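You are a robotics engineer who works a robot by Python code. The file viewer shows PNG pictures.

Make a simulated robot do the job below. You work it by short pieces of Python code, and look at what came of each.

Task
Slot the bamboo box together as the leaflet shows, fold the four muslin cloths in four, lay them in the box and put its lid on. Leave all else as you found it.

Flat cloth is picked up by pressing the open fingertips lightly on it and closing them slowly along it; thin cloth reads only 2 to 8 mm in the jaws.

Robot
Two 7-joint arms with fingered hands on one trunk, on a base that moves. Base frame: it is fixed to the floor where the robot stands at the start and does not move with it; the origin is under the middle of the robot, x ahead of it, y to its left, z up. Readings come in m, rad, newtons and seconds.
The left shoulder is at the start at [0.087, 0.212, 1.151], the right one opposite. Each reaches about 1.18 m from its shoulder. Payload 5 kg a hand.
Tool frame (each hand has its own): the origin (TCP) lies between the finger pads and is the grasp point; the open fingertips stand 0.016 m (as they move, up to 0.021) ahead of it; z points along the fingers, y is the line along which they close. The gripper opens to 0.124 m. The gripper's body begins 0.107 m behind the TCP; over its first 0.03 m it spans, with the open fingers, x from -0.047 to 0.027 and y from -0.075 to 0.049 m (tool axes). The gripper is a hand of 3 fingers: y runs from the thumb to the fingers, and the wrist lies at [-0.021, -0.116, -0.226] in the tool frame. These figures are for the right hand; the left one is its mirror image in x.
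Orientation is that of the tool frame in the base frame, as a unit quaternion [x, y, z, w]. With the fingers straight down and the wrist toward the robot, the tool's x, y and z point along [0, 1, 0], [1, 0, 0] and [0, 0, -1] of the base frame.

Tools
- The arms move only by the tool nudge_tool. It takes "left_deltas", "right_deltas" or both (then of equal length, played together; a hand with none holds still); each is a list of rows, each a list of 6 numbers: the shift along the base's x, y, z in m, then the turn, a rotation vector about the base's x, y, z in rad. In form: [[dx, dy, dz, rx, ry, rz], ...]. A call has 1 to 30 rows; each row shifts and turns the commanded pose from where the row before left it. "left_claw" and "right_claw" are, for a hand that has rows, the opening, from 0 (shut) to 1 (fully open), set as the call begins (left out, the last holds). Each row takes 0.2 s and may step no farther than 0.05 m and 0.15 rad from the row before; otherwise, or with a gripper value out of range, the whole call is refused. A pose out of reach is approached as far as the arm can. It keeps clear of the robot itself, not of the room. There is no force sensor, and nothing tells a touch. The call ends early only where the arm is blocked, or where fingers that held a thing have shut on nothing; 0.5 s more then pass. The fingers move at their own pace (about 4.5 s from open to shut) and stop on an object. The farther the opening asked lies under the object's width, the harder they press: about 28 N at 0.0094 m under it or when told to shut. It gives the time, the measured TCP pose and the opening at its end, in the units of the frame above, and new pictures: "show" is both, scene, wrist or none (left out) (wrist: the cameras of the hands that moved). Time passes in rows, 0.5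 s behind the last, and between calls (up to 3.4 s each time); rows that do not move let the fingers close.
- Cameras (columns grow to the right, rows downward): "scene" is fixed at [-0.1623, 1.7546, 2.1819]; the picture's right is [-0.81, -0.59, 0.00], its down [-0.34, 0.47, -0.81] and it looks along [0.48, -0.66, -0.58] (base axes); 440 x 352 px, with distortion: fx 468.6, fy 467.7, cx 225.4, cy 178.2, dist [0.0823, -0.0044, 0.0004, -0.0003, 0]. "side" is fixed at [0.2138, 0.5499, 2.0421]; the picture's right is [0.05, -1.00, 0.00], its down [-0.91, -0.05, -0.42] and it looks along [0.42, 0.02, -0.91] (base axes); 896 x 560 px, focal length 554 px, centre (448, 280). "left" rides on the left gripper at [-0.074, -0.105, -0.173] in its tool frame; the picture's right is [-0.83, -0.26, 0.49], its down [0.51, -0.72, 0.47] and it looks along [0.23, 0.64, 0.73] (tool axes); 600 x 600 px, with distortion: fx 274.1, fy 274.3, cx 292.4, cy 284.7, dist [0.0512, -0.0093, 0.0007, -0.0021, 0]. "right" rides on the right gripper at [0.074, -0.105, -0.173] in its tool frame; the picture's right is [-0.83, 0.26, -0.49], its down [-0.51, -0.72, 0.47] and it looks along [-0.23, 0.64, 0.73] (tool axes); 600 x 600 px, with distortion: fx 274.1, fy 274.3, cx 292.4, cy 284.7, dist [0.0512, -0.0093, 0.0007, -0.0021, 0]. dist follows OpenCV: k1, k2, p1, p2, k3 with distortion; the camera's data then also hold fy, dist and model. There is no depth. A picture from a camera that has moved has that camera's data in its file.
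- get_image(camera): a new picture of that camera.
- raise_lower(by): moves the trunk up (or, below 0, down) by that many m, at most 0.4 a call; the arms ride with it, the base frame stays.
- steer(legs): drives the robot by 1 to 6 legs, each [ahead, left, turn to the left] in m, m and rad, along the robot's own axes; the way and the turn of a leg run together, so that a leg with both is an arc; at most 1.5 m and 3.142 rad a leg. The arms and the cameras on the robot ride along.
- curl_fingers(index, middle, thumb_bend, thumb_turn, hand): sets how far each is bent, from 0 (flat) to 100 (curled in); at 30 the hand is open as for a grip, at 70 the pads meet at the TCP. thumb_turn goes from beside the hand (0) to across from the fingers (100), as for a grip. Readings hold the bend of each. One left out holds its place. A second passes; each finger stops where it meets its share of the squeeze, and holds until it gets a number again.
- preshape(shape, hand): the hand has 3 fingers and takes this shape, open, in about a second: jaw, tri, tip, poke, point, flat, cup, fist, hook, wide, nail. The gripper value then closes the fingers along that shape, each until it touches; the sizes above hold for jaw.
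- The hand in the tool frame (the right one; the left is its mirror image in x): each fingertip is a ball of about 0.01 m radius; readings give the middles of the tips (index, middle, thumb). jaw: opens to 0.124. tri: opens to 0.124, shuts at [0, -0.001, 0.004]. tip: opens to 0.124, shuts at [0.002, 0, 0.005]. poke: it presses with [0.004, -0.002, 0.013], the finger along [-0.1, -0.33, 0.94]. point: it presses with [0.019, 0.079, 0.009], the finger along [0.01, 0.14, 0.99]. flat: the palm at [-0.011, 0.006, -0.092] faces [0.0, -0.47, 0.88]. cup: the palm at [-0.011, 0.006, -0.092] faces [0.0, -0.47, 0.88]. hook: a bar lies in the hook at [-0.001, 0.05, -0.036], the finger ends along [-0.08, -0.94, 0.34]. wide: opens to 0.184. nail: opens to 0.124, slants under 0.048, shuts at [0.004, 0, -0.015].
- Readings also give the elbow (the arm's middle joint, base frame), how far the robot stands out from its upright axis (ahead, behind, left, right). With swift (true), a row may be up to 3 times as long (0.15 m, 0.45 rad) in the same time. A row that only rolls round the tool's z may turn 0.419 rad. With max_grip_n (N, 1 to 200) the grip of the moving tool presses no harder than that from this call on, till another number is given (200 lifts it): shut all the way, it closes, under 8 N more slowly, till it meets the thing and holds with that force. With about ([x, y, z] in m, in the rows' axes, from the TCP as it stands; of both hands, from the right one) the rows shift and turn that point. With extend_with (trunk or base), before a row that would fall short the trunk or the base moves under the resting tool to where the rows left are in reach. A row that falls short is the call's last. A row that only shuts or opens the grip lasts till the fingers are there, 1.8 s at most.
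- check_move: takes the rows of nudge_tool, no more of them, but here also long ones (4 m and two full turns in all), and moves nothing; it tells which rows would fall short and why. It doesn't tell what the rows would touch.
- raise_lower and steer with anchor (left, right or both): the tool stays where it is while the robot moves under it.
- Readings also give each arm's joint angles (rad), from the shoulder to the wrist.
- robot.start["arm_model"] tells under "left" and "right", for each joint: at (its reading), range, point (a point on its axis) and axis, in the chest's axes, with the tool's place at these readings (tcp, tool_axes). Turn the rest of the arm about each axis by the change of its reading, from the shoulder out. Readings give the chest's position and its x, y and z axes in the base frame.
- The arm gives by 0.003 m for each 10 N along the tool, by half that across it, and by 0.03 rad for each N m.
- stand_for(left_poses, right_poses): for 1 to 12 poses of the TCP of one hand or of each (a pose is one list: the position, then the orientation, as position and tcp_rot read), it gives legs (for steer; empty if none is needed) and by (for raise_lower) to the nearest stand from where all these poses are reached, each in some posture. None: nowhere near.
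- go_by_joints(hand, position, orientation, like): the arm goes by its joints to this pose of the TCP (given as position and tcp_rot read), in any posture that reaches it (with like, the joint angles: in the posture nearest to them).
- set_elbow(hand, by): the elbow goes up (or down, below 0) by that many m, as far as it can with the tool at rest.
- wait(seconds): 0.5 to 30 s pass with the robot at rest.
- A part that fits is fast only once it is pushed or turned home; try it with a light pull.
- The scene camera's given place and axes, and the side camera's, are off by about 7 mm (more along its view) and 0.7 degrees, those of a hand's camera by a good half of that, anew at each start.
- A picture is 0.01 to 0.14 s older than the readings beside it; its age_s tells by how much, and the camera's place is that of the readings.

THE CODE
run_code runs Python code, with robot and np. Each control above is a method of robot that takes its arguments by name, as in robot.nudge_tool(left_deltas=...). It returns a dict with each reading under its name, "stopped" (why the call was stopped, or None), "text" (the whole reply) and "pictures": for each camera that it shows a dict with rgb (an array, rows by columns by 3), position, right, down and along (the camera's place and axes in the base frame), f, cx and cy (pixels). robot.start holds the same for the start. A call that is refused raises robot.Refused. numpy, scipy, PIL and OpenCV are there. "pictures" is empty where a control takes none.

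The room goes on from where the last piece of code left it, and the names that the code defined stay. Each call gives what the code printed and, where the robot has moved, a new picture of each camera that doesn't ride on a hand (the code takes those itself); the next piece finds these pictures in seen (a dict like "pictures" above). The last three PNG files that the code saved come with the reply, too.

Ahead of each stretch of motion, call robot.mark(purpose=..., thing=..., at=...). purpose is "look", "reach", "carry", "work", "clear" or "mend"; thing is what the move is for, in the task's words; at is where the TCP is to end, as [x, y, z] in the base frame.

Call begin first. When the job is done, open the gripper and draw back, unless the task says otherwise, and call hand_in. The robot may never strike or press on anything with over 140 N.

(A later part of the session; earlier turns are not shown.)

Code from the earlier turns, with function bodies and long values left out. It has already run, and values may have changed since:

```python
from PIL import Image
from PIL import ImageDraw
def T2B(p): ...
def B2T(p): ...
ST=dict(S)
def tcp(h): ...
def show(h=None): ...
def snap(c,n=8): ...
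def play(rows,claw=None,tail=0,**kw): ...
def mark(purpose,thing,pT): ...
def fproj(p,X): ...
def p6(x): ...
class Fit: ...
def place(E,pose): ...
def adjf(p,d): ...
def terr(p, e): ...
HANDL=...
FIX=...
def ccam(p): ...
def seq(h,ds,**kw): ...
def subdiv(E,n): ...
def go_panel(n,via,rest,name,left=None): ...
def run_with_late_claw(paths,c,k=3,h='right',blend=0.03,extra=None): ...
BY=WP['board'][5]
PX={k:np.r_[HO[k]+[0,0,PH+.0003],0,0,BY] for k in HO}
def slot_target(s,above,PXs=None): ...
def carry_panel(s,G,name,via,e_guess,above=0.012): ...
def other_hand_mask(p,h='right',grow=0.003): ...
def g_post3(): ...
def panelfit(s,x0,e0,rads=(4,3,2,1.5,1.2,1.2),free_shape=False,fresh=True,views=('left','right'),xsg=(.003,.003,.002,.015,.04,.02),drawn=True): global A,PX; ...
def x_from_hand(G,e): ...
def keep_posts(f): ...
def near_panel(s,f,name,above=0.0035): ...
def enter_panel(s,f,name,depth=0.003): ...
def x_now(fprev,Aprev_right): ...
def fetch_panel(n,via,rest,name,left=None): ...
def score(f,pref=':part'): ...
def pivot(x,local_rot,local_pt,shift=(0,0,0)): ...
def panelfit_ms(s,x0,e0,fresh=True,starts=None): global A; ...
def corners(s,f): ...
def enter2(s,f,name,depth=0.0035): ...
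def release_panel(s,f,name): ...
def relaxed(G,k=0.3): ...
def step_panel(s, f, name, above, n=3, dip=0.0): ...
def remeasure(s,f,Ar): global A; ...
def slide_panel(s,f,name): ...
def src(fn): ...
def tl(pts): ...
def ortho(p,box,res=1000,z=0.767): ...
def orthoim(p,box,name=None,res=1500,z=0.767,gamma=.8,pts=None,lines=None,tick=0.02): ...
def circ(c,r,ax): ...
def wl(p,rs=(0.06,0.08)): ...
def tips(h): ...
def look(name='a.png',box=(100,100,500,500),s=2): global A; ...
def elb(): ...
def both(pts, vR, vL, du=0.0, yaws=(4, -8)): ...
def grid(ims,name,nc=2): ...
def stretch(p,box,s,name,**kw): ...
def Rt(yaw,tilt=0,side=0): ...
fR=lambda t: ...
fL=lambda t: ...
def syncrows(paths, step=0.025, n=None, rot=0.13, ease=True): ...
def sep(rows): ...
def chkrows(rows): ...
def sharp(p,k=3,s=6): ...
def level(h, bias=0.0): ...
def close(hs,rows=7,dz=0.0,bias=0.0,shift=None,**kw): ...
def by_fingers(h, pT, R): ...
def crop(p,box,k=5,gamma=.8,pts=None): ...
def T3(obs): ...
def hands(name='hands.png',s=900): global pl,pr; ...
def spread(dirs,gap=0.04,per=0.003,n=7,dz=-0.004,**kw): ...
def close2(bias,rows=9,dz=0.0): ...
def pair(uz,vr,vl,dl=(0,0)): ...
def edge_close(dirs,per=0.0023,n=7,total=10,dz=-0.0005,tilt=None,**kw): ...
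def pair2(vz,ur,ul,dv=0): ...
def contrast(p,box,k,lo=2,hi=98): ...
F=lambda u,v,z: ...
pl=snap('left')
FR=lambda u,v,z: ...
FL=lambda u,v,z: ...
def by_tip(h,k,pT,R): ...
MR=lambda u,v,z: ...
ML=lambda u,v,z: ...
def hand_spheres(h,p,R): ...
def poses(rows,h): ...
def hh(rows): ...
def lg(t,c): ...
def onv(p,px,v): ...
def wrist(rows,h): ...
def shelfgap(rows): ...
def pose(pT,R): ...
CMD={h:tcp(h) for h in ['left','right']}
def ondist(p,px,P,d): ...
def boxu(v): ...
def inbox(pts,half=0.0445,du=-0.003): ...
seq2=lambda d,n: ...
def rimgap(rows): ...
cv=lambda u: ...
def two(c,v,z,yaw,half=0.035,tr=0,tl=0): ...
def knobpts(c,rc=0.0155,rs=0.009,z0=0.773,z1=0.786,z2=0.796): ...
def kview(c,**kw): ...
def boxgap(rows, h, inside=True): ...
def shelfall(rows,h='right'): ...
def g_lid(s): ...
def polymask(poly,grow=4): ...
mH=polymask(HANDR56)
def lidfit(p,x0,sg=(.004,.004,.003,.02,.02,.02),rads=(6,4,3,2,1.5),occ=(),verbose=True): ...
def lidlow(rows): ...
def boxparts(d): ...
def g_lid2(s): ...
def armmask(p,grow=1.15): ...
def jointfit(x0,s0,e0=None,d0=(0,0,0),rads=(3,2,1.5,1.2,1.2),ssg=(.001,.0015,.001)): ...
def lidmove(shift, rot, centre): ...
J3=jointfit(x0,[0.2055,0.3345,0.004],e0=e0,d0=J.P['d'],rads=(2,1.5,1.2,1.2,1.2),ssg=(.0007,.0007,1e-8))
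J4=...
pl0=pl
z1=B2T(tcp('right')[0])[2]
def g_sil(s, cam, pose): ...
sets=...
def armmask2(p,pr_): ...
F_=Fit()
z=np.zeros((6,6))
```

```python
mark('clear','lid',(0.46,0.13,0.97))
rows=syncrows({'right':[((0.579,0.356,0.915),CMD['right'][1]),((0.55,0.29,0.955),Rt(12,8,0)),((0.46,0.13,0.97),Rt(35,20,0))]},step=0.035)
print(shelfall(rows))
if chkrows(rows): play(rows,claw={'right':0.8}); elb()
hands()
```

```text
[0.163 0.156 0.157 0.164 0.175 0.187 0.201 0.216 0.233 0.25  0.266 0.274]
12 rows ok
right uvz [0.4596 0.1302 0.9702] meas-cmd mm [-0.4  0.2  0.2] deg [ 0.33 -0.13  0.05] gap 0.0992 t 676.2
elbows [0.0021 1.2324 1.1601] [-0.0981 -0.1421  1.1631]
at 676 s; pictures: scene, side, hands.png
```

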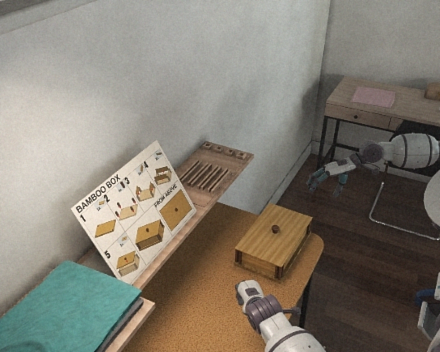

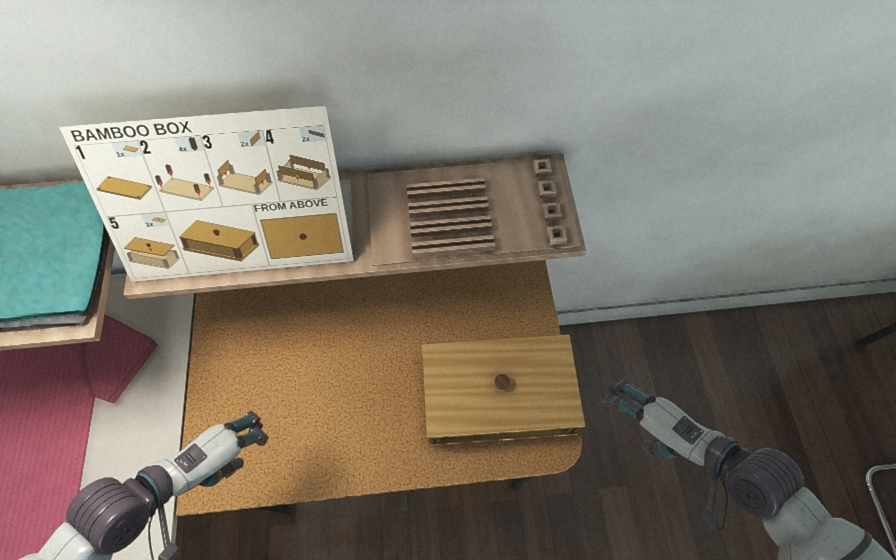

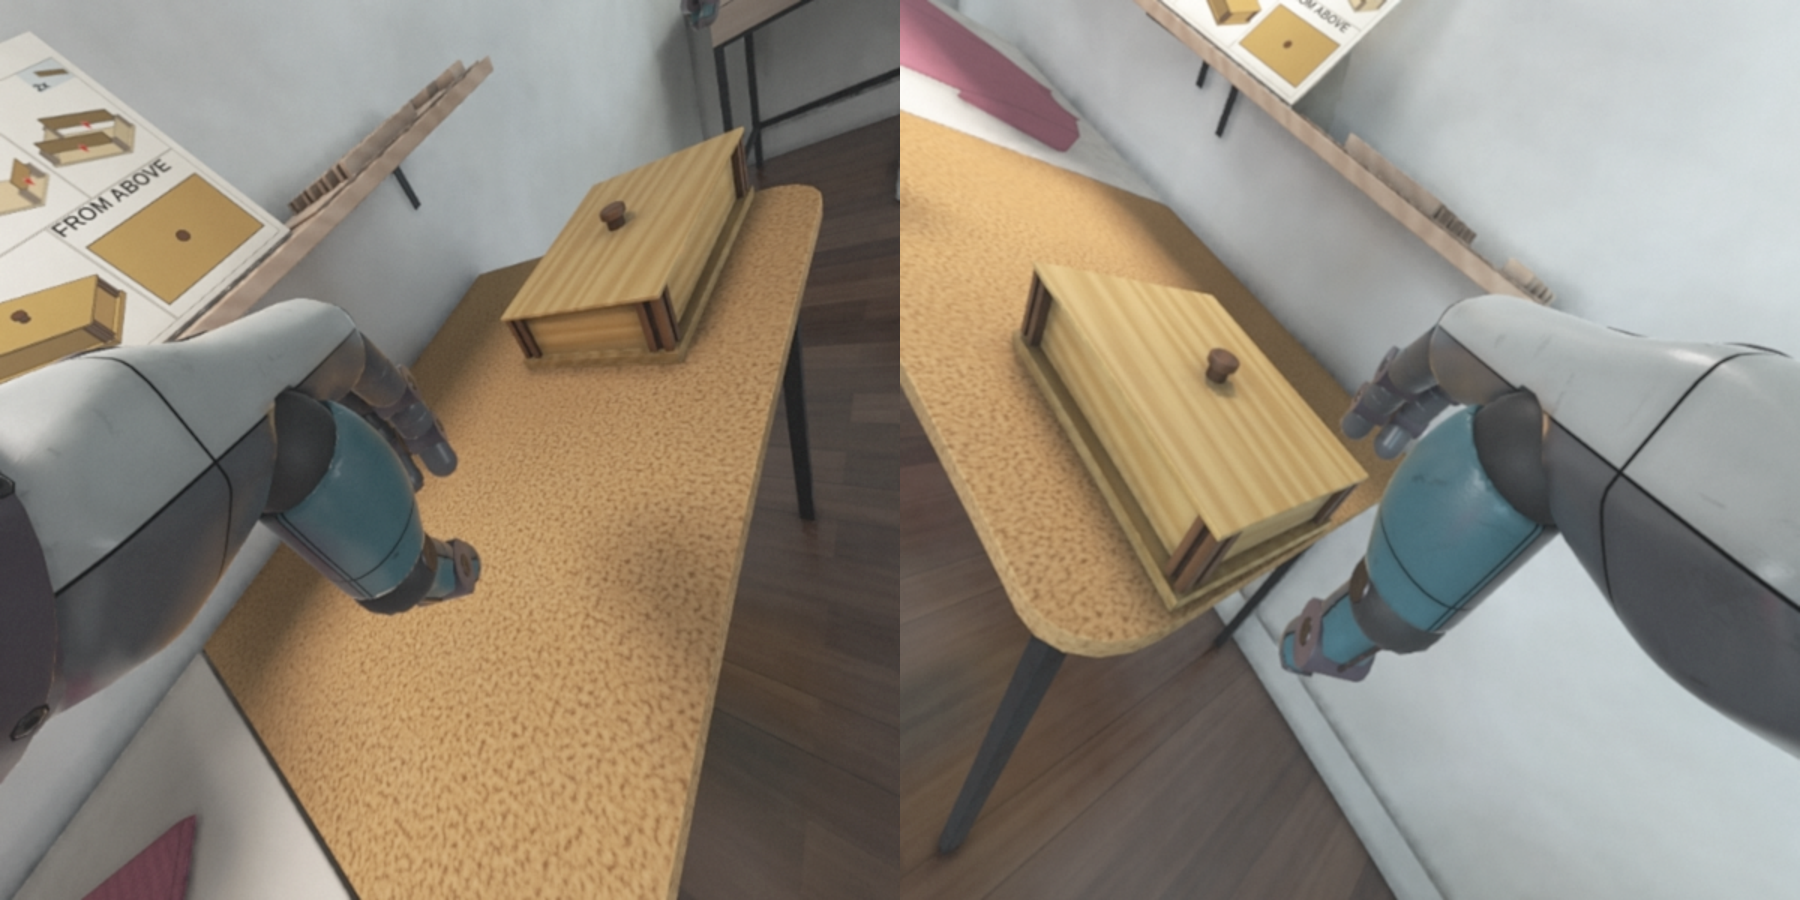

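```python
A_={'right':snap('right'),'left':snap('left'),'side':snap('side')}
g=Fit(); g.par('x',F_.P['on'],[.002,.002,.003,.01,.01,.01]); g.par('d',F_.P['d'],[.001,.001,.003]); S_=F_.P['s']
occ=lambda P:[(p6(P['x']),g_lid(S_*[0.995,0.995,0.9])[1])]+[(a,B) for a,E,B in boxparts(P['d'])]
for c,p in A_.items():
    cam=ccam(p); g.par('e'+c,F_.P['e_side'] if c=='side' else (F_.P['e_lefton'] if c=='left' else np.zeros(6)),np.repeat((.003,.005),3))
    camf=lambda P,cam=cam,c=c:terr(cam,P['e'+c]) if c!='side' else adjf(cam,P['e'+c])
    g.term(c+':box',camf,lambda P:np.concatenate([place(E,a) for a,E,B in boxparts(P['d'])]),occ)
    g.term(c+':lid',camf,lambda P,cam=cam:place(g_sil(S_,cam,p6(P['x'])),p6(P['x'])),lambda P:occ(P)[1:])
g.run((4,3,2,1.5,1.2,1.2)); print(g.P['x'],g.sd['x'],'box',np.array([0.5856,0.3528])+g.P['d'][:2],BY+g.P['d'][2])
a=crop(A_['right'],(160,290,330,420),6,0.7); b=crop(A_['right'],(65,160,175,250),8,0.7); grid([a,b],'a.png',2)
s0=robot.start['pictures']; pc=snap('scene')
im=lambda x,k:Image.fromarray(np.asarray(x).astype(np.uint8)).resize((int(x.shape[1]*k),int(x.shape[0]*k)),Image.BICUBIC)
grid([im(s0['side']['rgb'],1),im(A_['side']['rgb'],1),im(s0['scene']['rgb'],2),im(pc['rgb'],2)],'b.png',2)
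```

```text
right:box n494 0.16 | right:lid n193 0.12 | left:box n341 0.16 | left:lid n161 0.14 | side:box n148 0.25 | side:lid n182 0.16
[ 0.585   0.3533  0.8617 -0.0075  0.0053 -0.0412] [0.0008 0.0008 0.0002 0.0014 0.0021 0.0022] box [0.5848 0.3522] -0.03156790056975194
at 676 s; pictures: b.png
```

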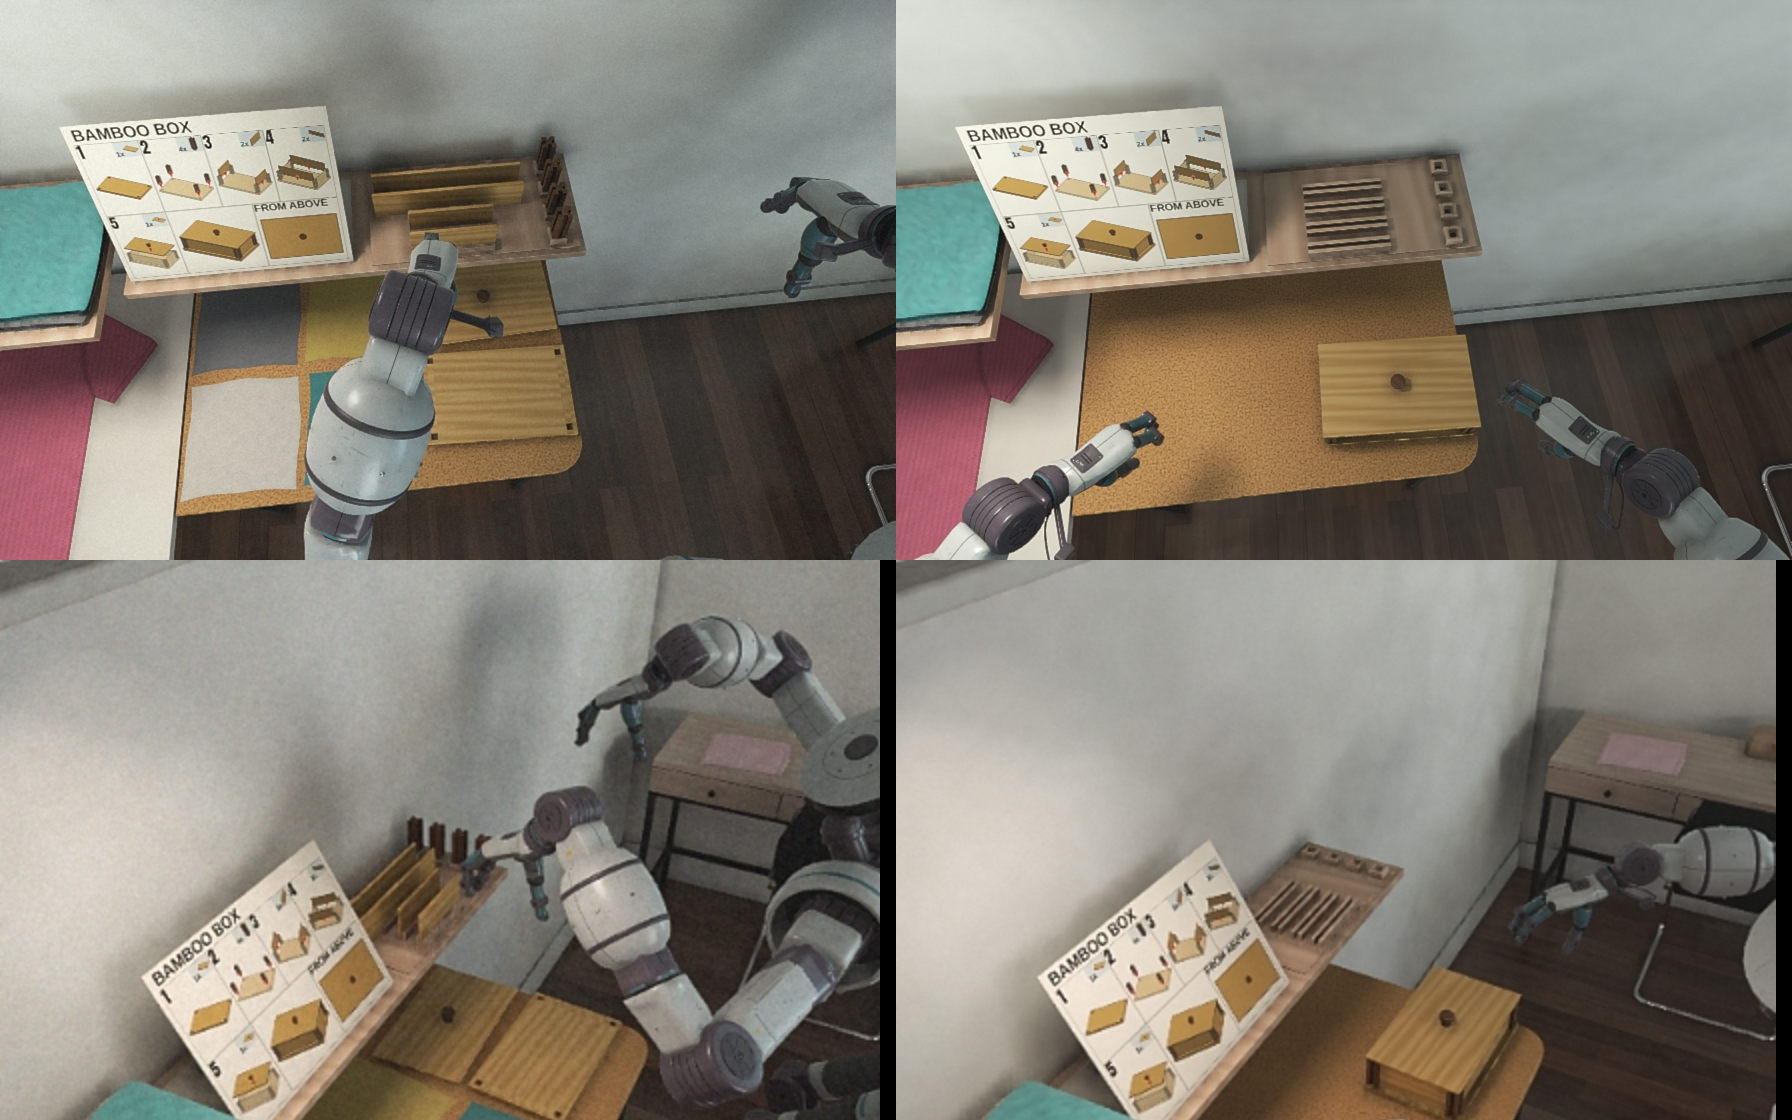

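```python
a=crop(A_['right'],(175,320,245,400),12,0.7); b=crop(A_['right'],(265,295,325,365),13,0.7); c=crop(A_['right'],(72,165,132,240),12,0.7); d=crop(A_['left'],(410,175,470,245),13,0.7)
grid([a,b,c,d],'a.png',2)
g.draw('right',(60,160,330,420),7,'b.png',gamma=0.7)
```

```text
at 676 s; pictures: a.png, b.png
```

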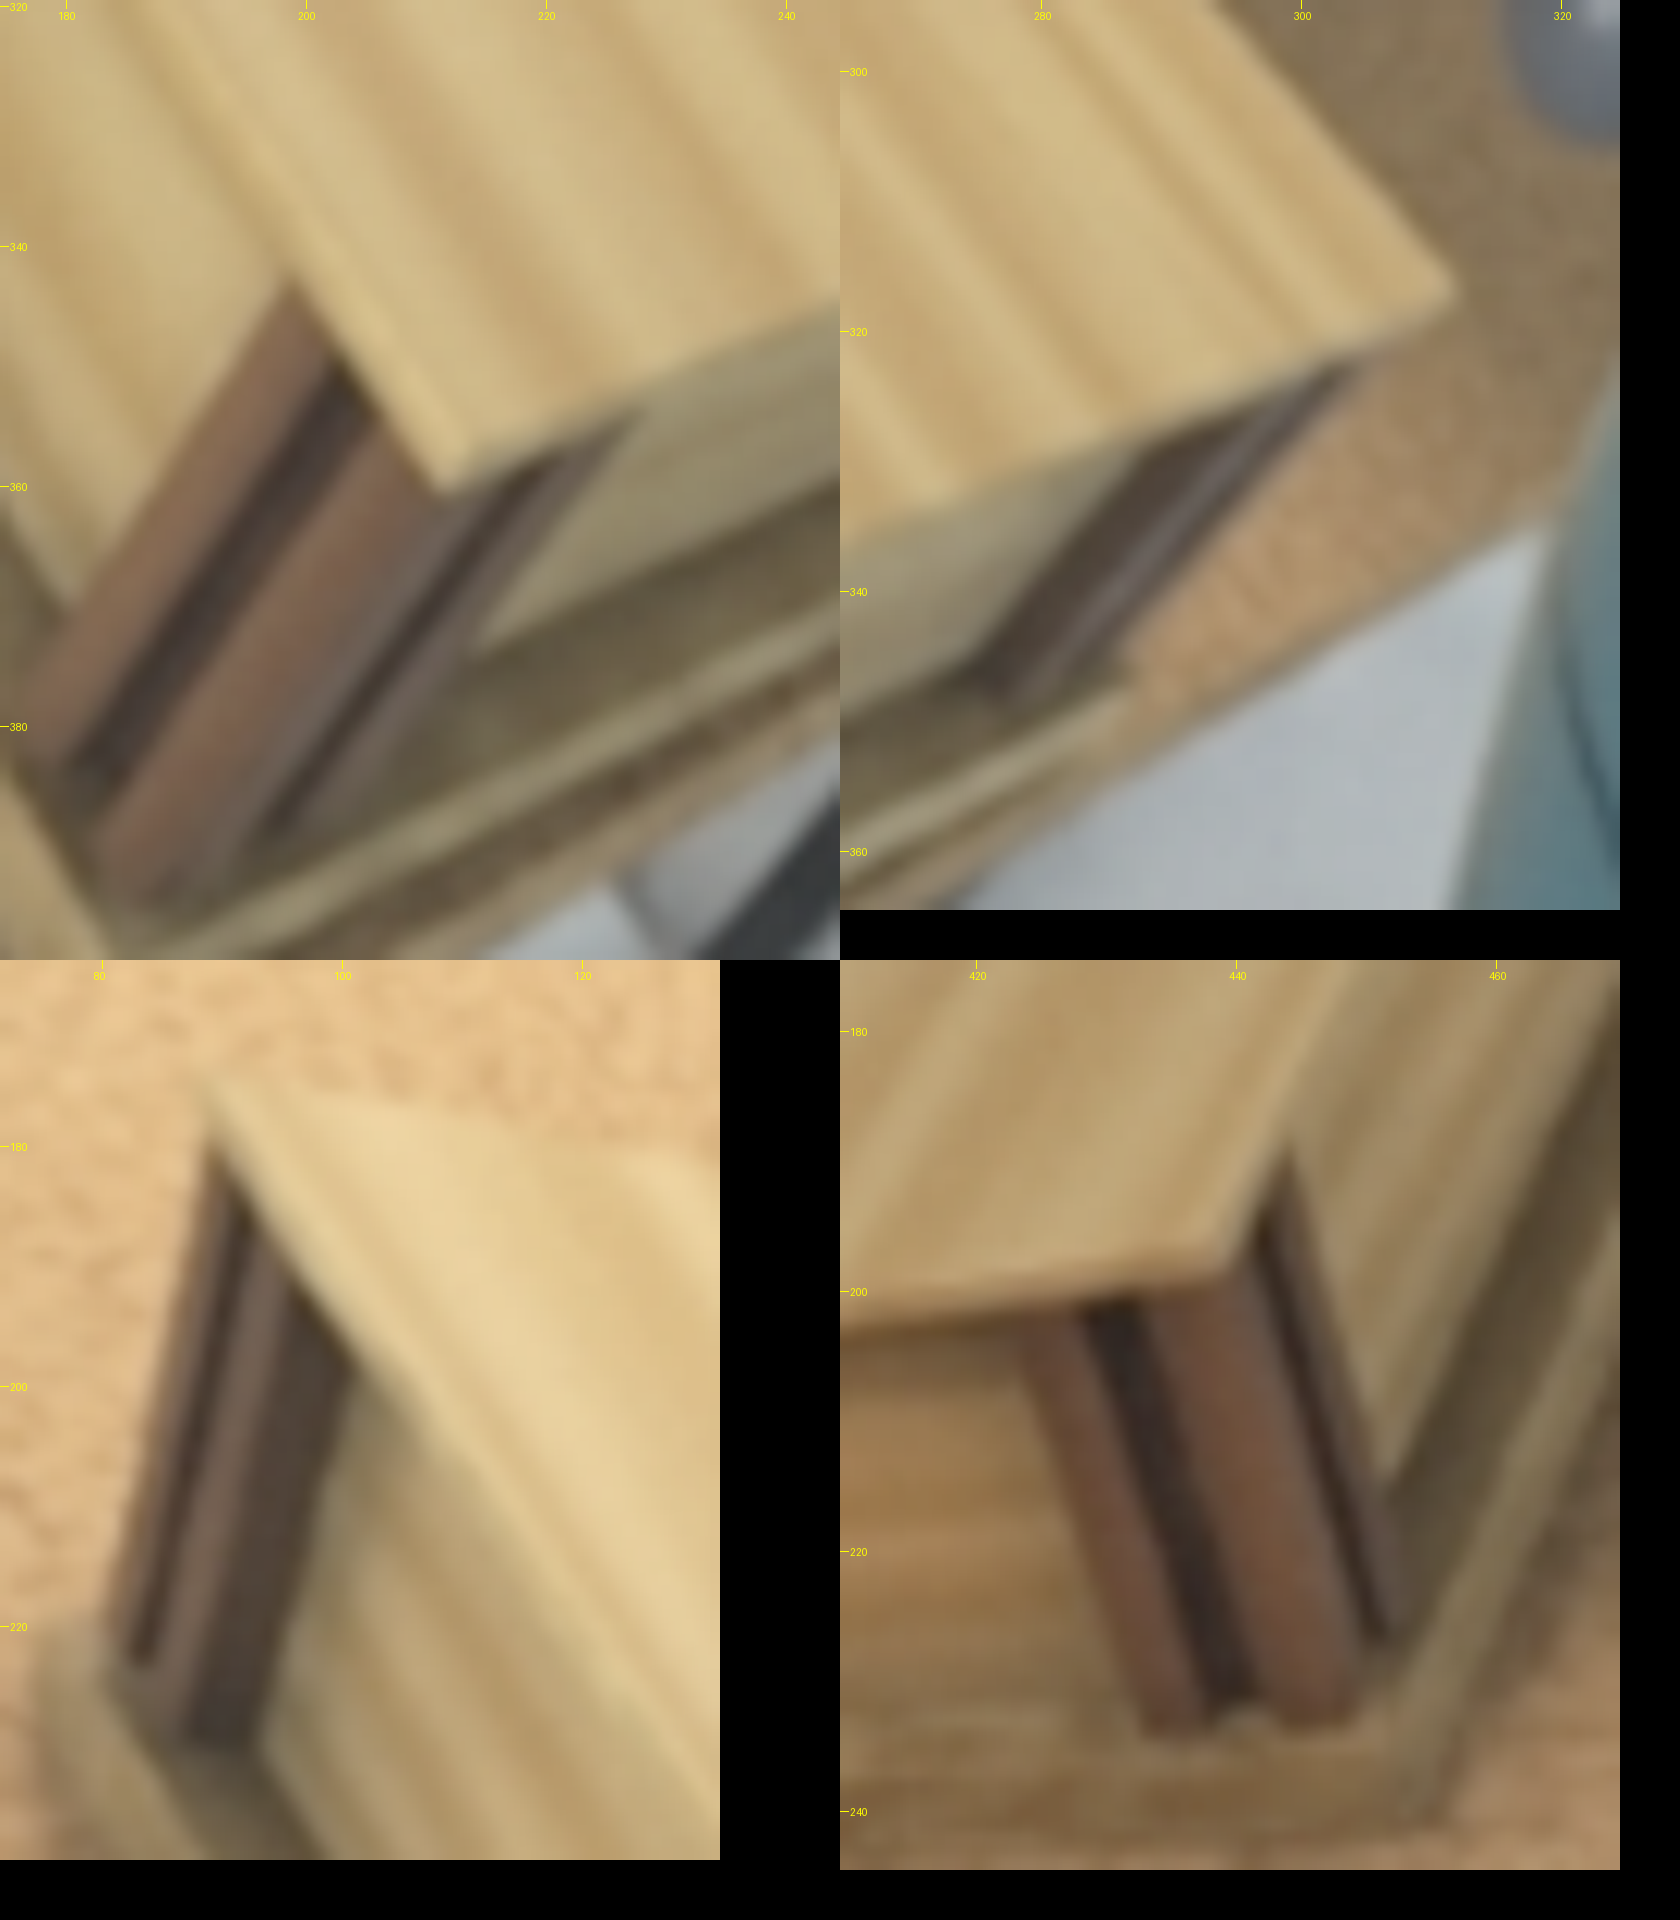

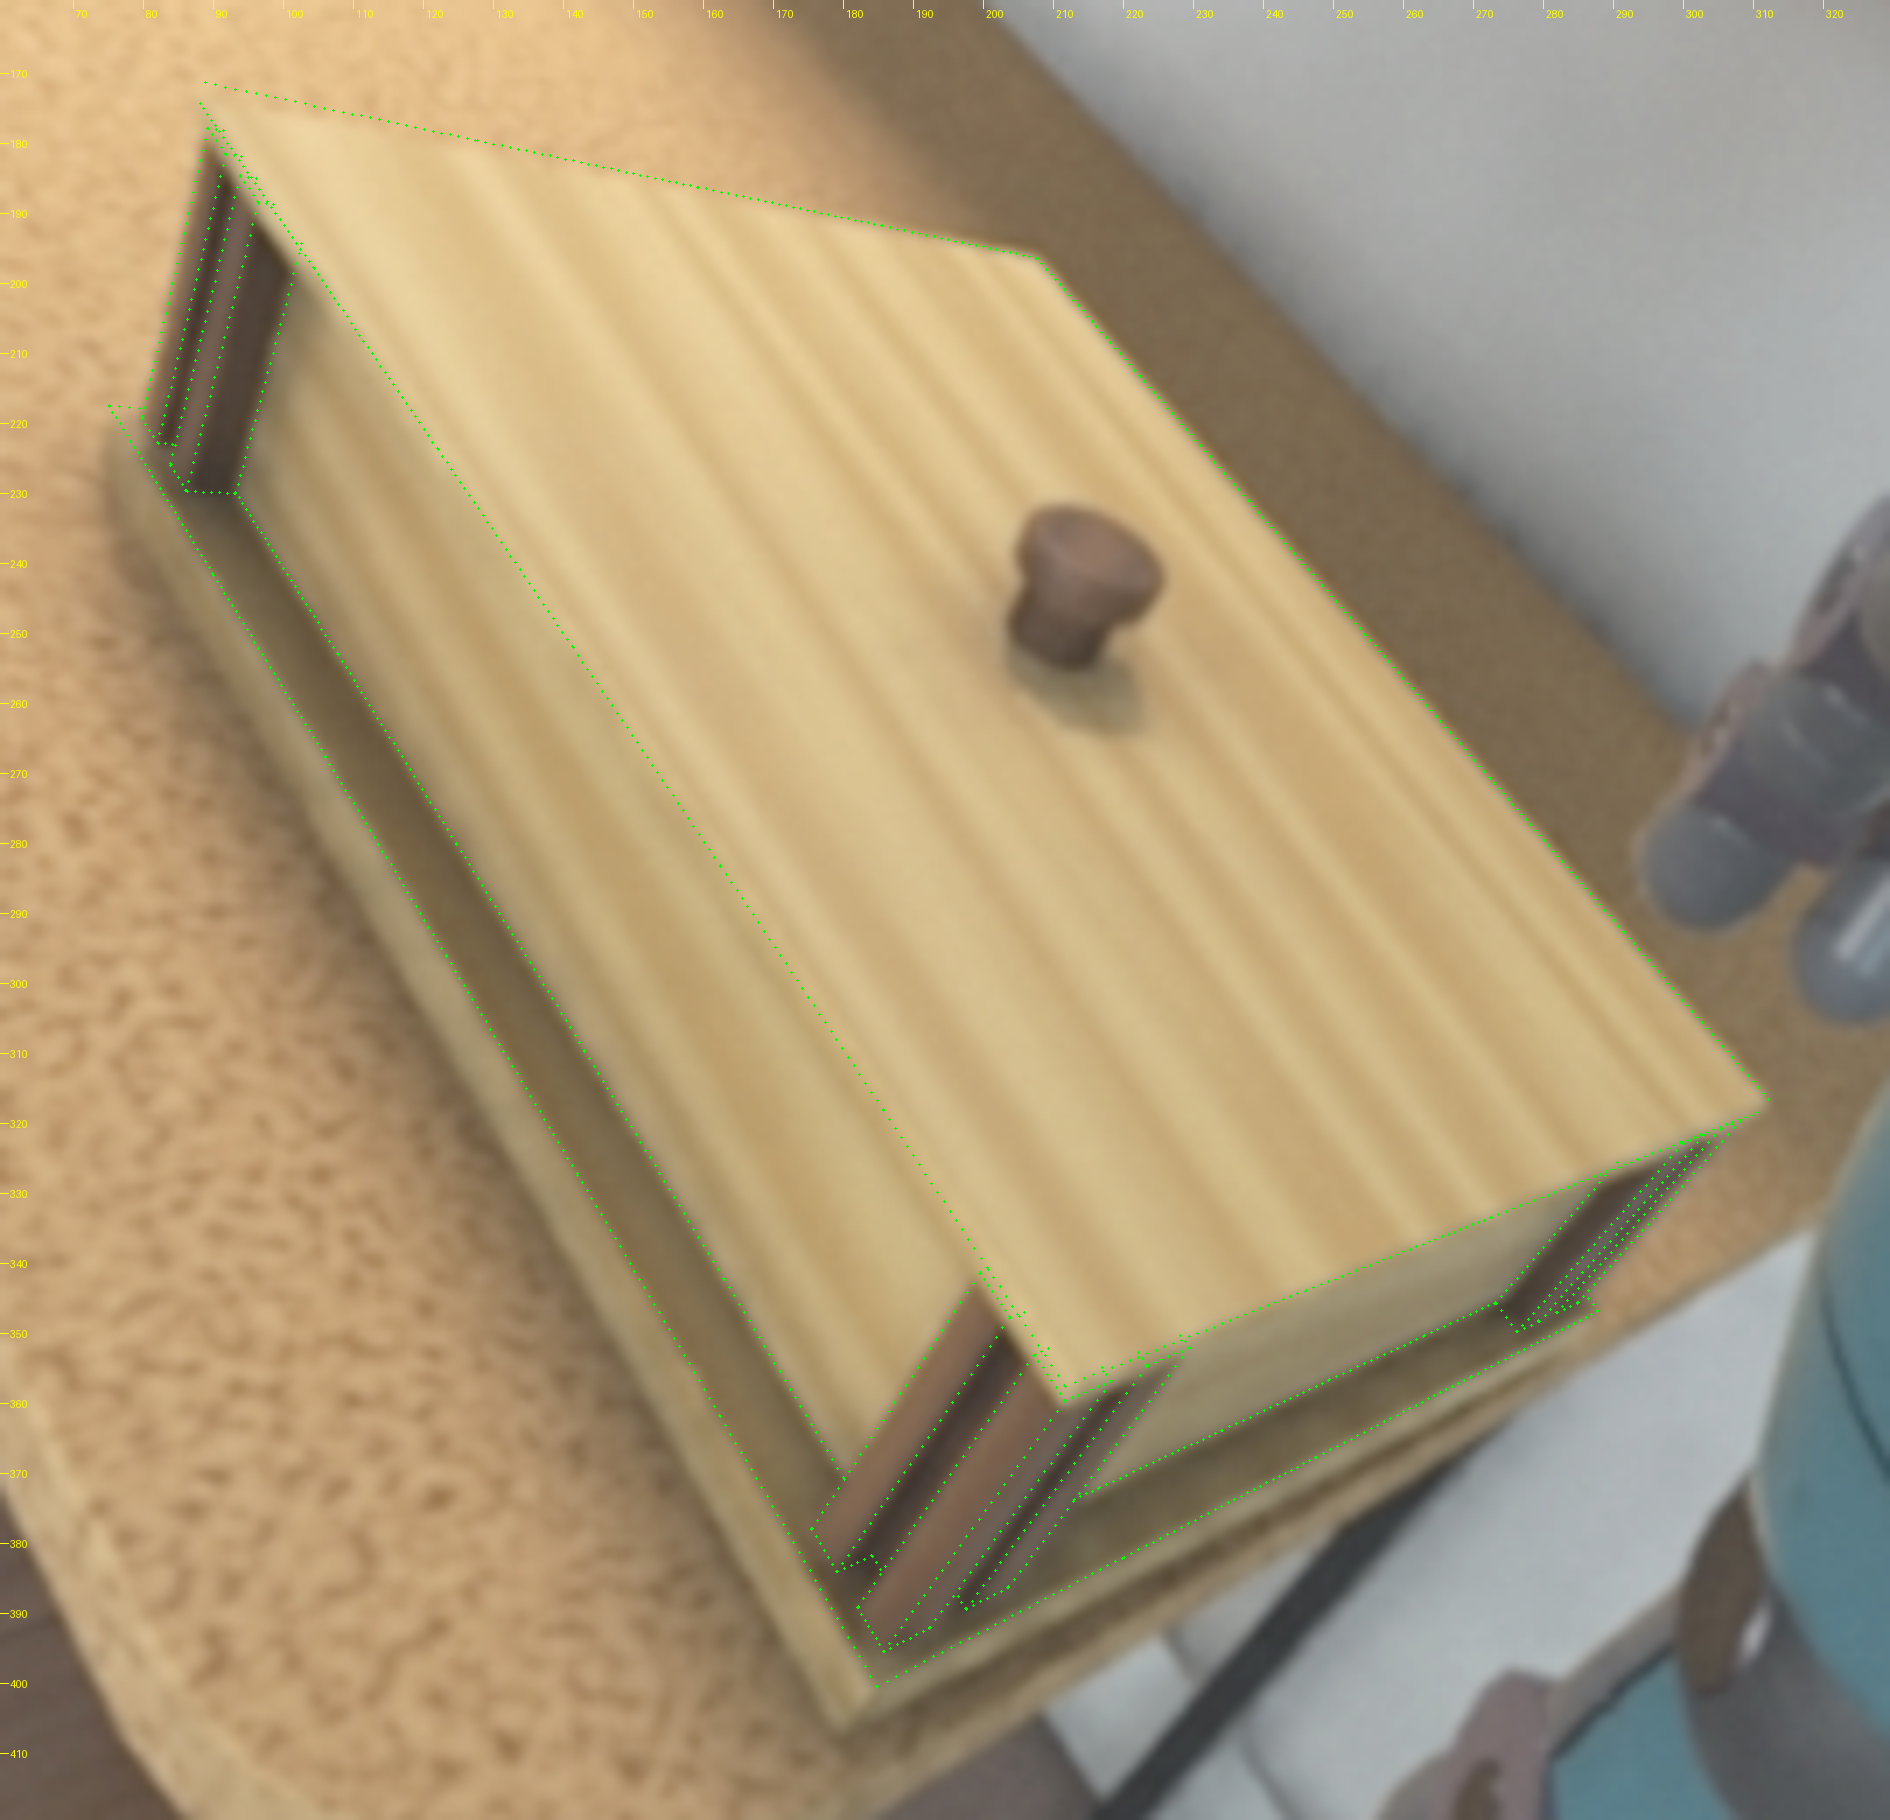

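```python
g2=Fit(); g2.par('x',[0.585,0.3527,0.859,0,0,-0.035],[.002,.002,.003,.01,.01,.01]); g2.par('s',[0.2045,0.3345,0.006],[.001,.001,.001]); g2.par('d',g.P['d'],[.001,.001,.003])
occ=lambda P:[(p6(P['x']),g_lid(P['s'])[1])]+[(a,B) for a,E,B in boxparts(P['d'])]
for c,p in A_.items():
    cam=ccam(p); g2.par('e'+c,g.P['e'+c],np.repeat((.003,.005),3))
    camf=lambda P,cam=cam,c=c:terr(cam,P['e'+c]) if c!='side' else adjf(cam,P['e'+c])
    g2.term(c+':box',camf,lambda P:np.concatenate([place(E,a) for a,E,B in boxparts(P['d'])]),occ)
    if c=='side': g2.term(c+':lid',camf,lambda P,cam=cam:place(g_sil(P['s'],cam,p6(P['x'])),p6(P['x'])),lambda P:occ(P)[1:])
    else: g2.term(c+':lid',camf,lambda P:place(g_lid(P['s'])[0],p6(P['x'])),occ)
g2.run((1.2,1.2,1.0,1.0,1.0)); print(g2.P['x'],g2.P['s'],'underside',g2.P['x'][2]-g2.P['s'][2],'box',np.array([0.5856,0.3528])+g2.P['d'][:2],BY+g2.P['d'][2])
g2.draw('right',(60,160,330,420),7,'b.png',gamma=0.7); show()
```

```text
right:box n482 0.14 | right:lid n252 0.11 | left:box n338 0.15 | left:lid n203 0.19 | side:box n110 0.17 | side:lid n182 0.11
[ 0.5844  0.3527  0.8605 -0.0076 -0.0046 -0.0388] [0.2054 0.3349 0.0042] underside 0.856273639823663 box [0.5849 0.3523] -0.031687532197339434
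left uvz [0.4803 0.8598 0.9809] gap 0.0392 q [ 2.24  1.45 -1.64  2.1   1.77 -0.7  -0.22] bend [58.0, 58.0, 57.0, 100.0]
right uvz [0.4596 0.1302 0.9702] gap 0.0992 q [ 1.9   1.66 -1.37  2.08  1.88 -0.56 -0.37] bend [38.0, 38.0, 38.0, 99.0]
t 676.2 stopped None base [-0.2622, 0.5153, 0.158] chest [-0.1934, 0.5253, 1.1645]
at 676 s; pictures: b.png
```

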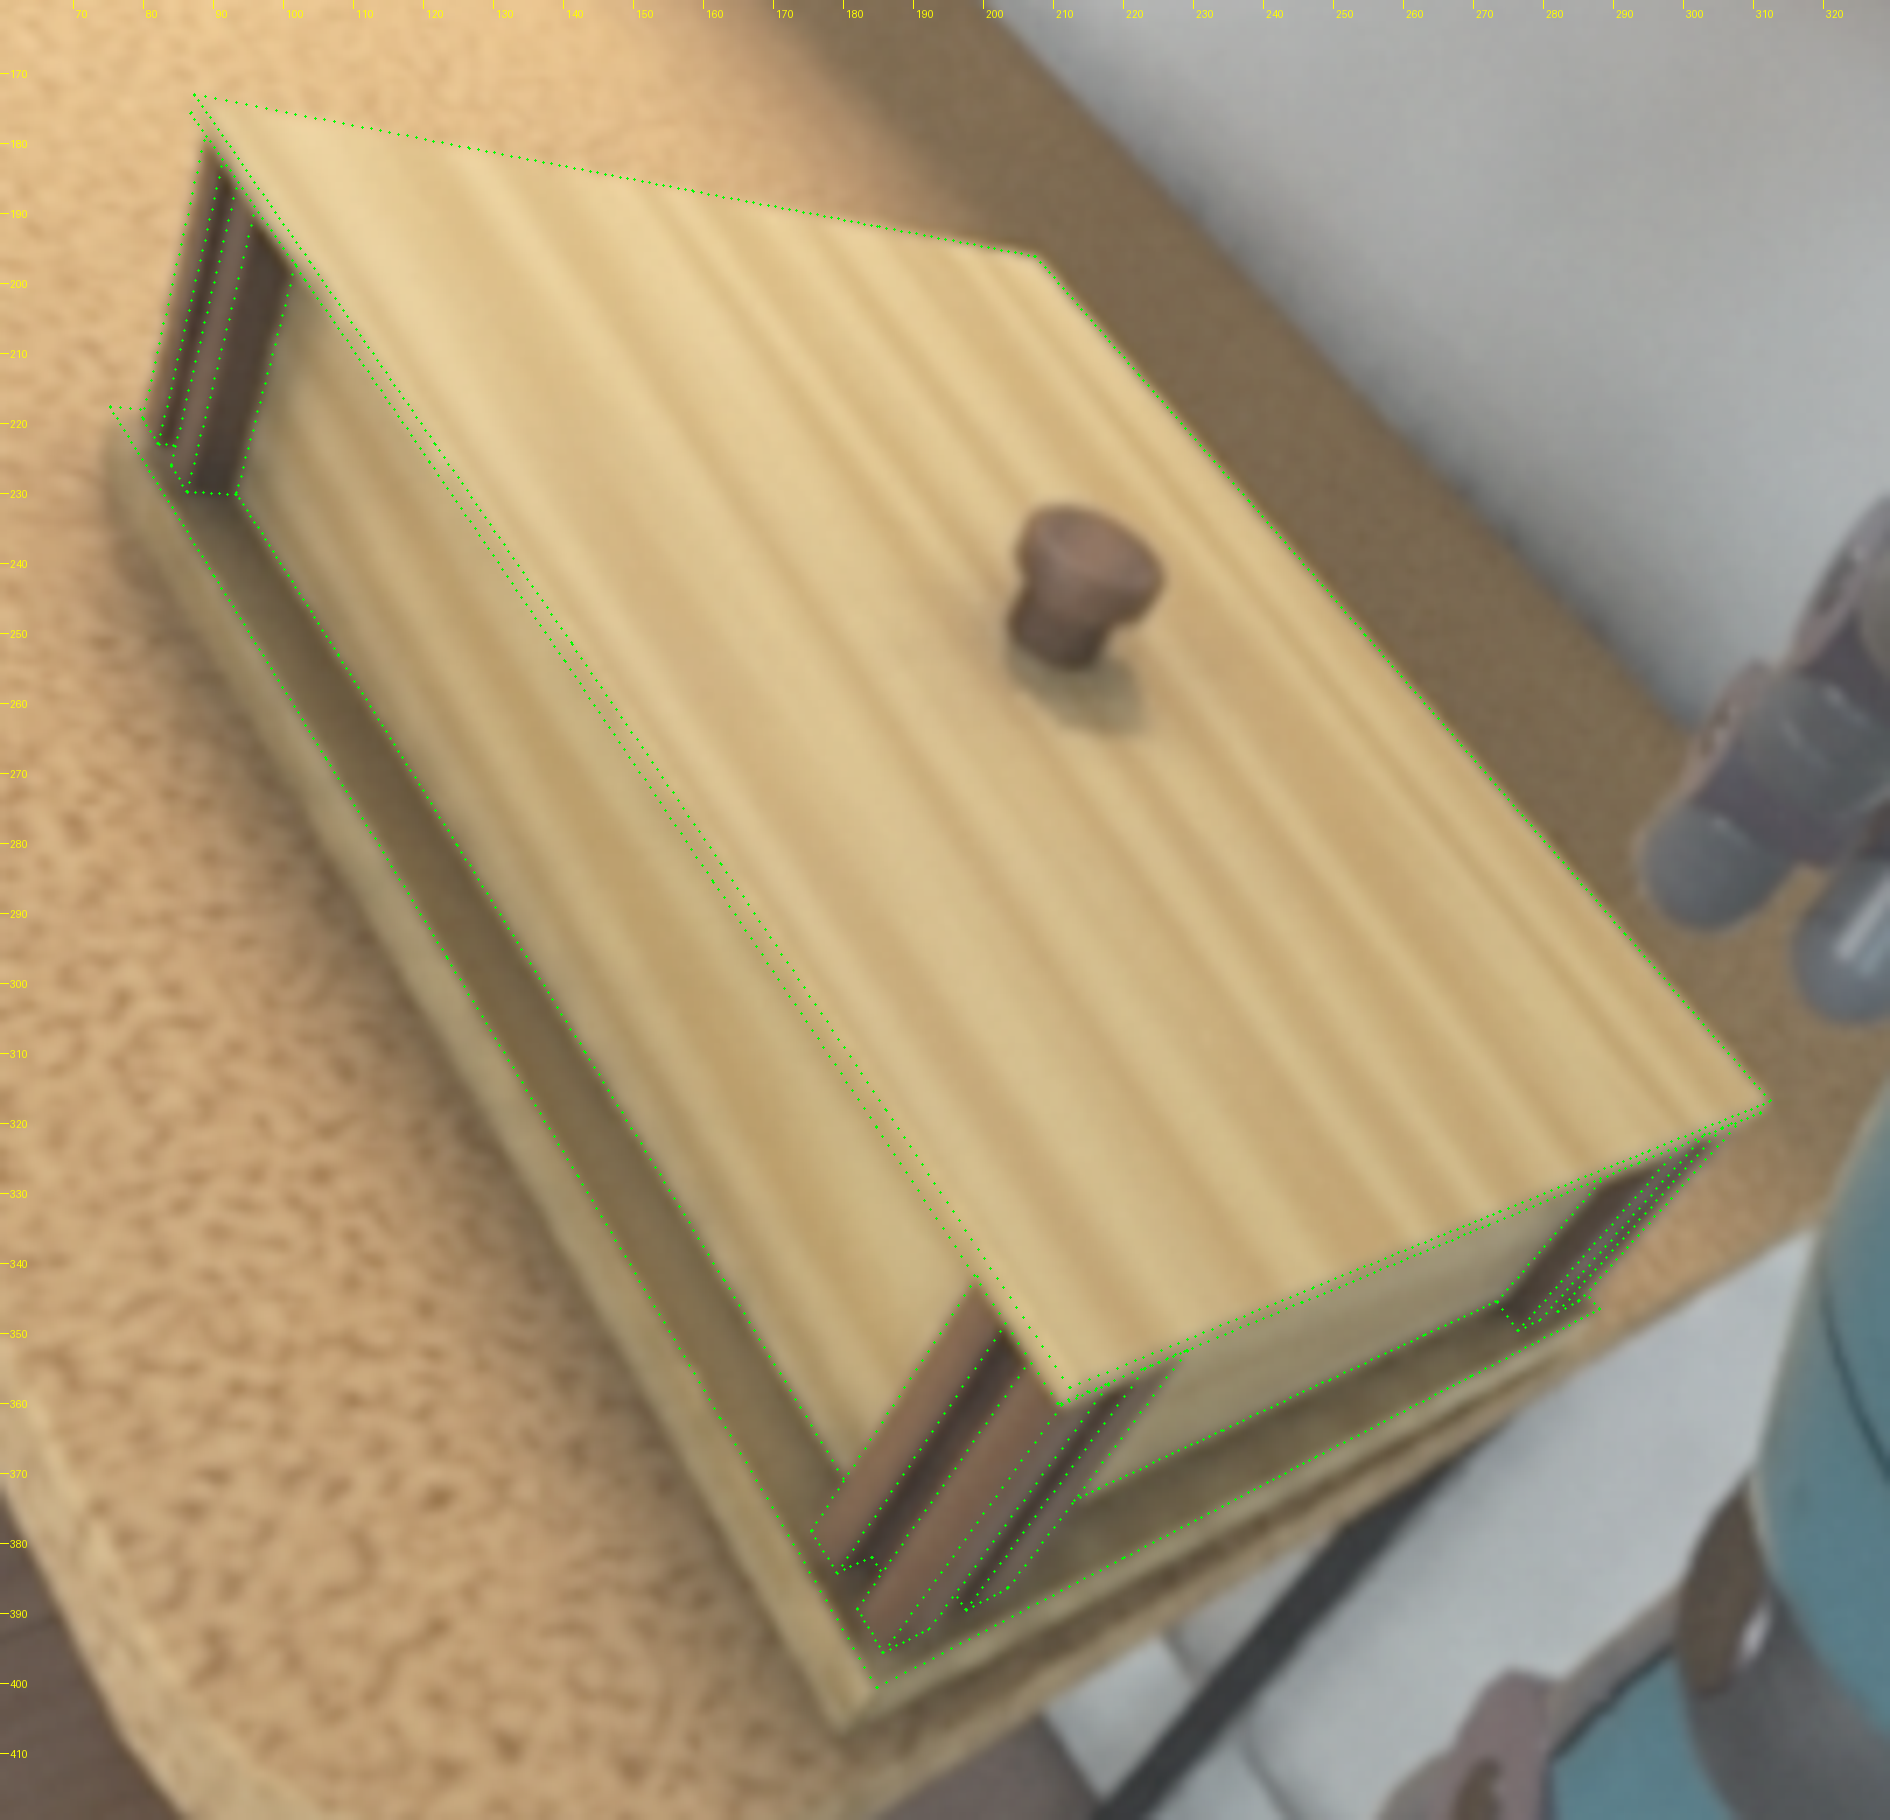

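```python
for t,x0 in ((658.2,[0.8243,0.3546,0.7752,0,0,0.036]),(659.3,[0.8243,0.3546,0.7752,0,0,0.036]),(661.1,[0.8275,0.3545,0.7748,0,0,0.031]),(667.4,[0.5845,0.352,0.872,0,0,-0.037]),(669.0,[0.5848,0.352,0.8607,0,0,-0.038]),(669.9,[0.5848,0.352,0.8607,0,0,-0.038]),(673.4,[0.5848,0.352,0.8607,0,0,-0.038])):
    ff=lidfit(lg(t,'right'),x0,rads=(2.5,2,1.5,1.2),verbose=False); print(t,ff.P['x'])
La,Lb=lg(658.2,'left'),A_['left']
print(np.abs(La['position']-Lb['position']).max())
def marks(p):
    P=[]
    for k in('NL','FL','NR'):
        t,R=p6(PX[k]); 
        for a in(-1,1):
            for b in(-1,1): P.append(B2T(t+R@np.array([a*0.0127,b*0.0127,0])))
    return P
ims=[]
for box,k in(((412,178,456,210),20),((474,74,510,106),20),((326,196,362,228),20)):
    ims+= [crop(La,box,k,0.7),crop(Lb,box,k,0.7)]
grid(ims,'a.png',2)
```

```text
658.2 [ 0.8243  0.3547  0.7751 -0.0011 -0.0026  0.0364]
659.3 [0.8244 0.3543 0.7747 0.0011 0.0004 0.0368]
661.1 [ 0.8275  0.3545  0.7748  0.0005 -0.0001  0.0309]
667.4 [ 0.5841  0.3514  0.8723  0.0084 -0.0093 -0.0385]
669.0 [ 0.5847  0.3519  0.8609  0.0024 -0.0051 -0.039 ]
669.9 [ 0.5845  0.3521  0.8608  0.0026 -0.0051 -0.0392]
673.4 [ 0.5848  0.3519  0.8609  0.0027 -0.0054 -0.0387]
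0.000300000000000078
at 676 s; pictures: a.png
```

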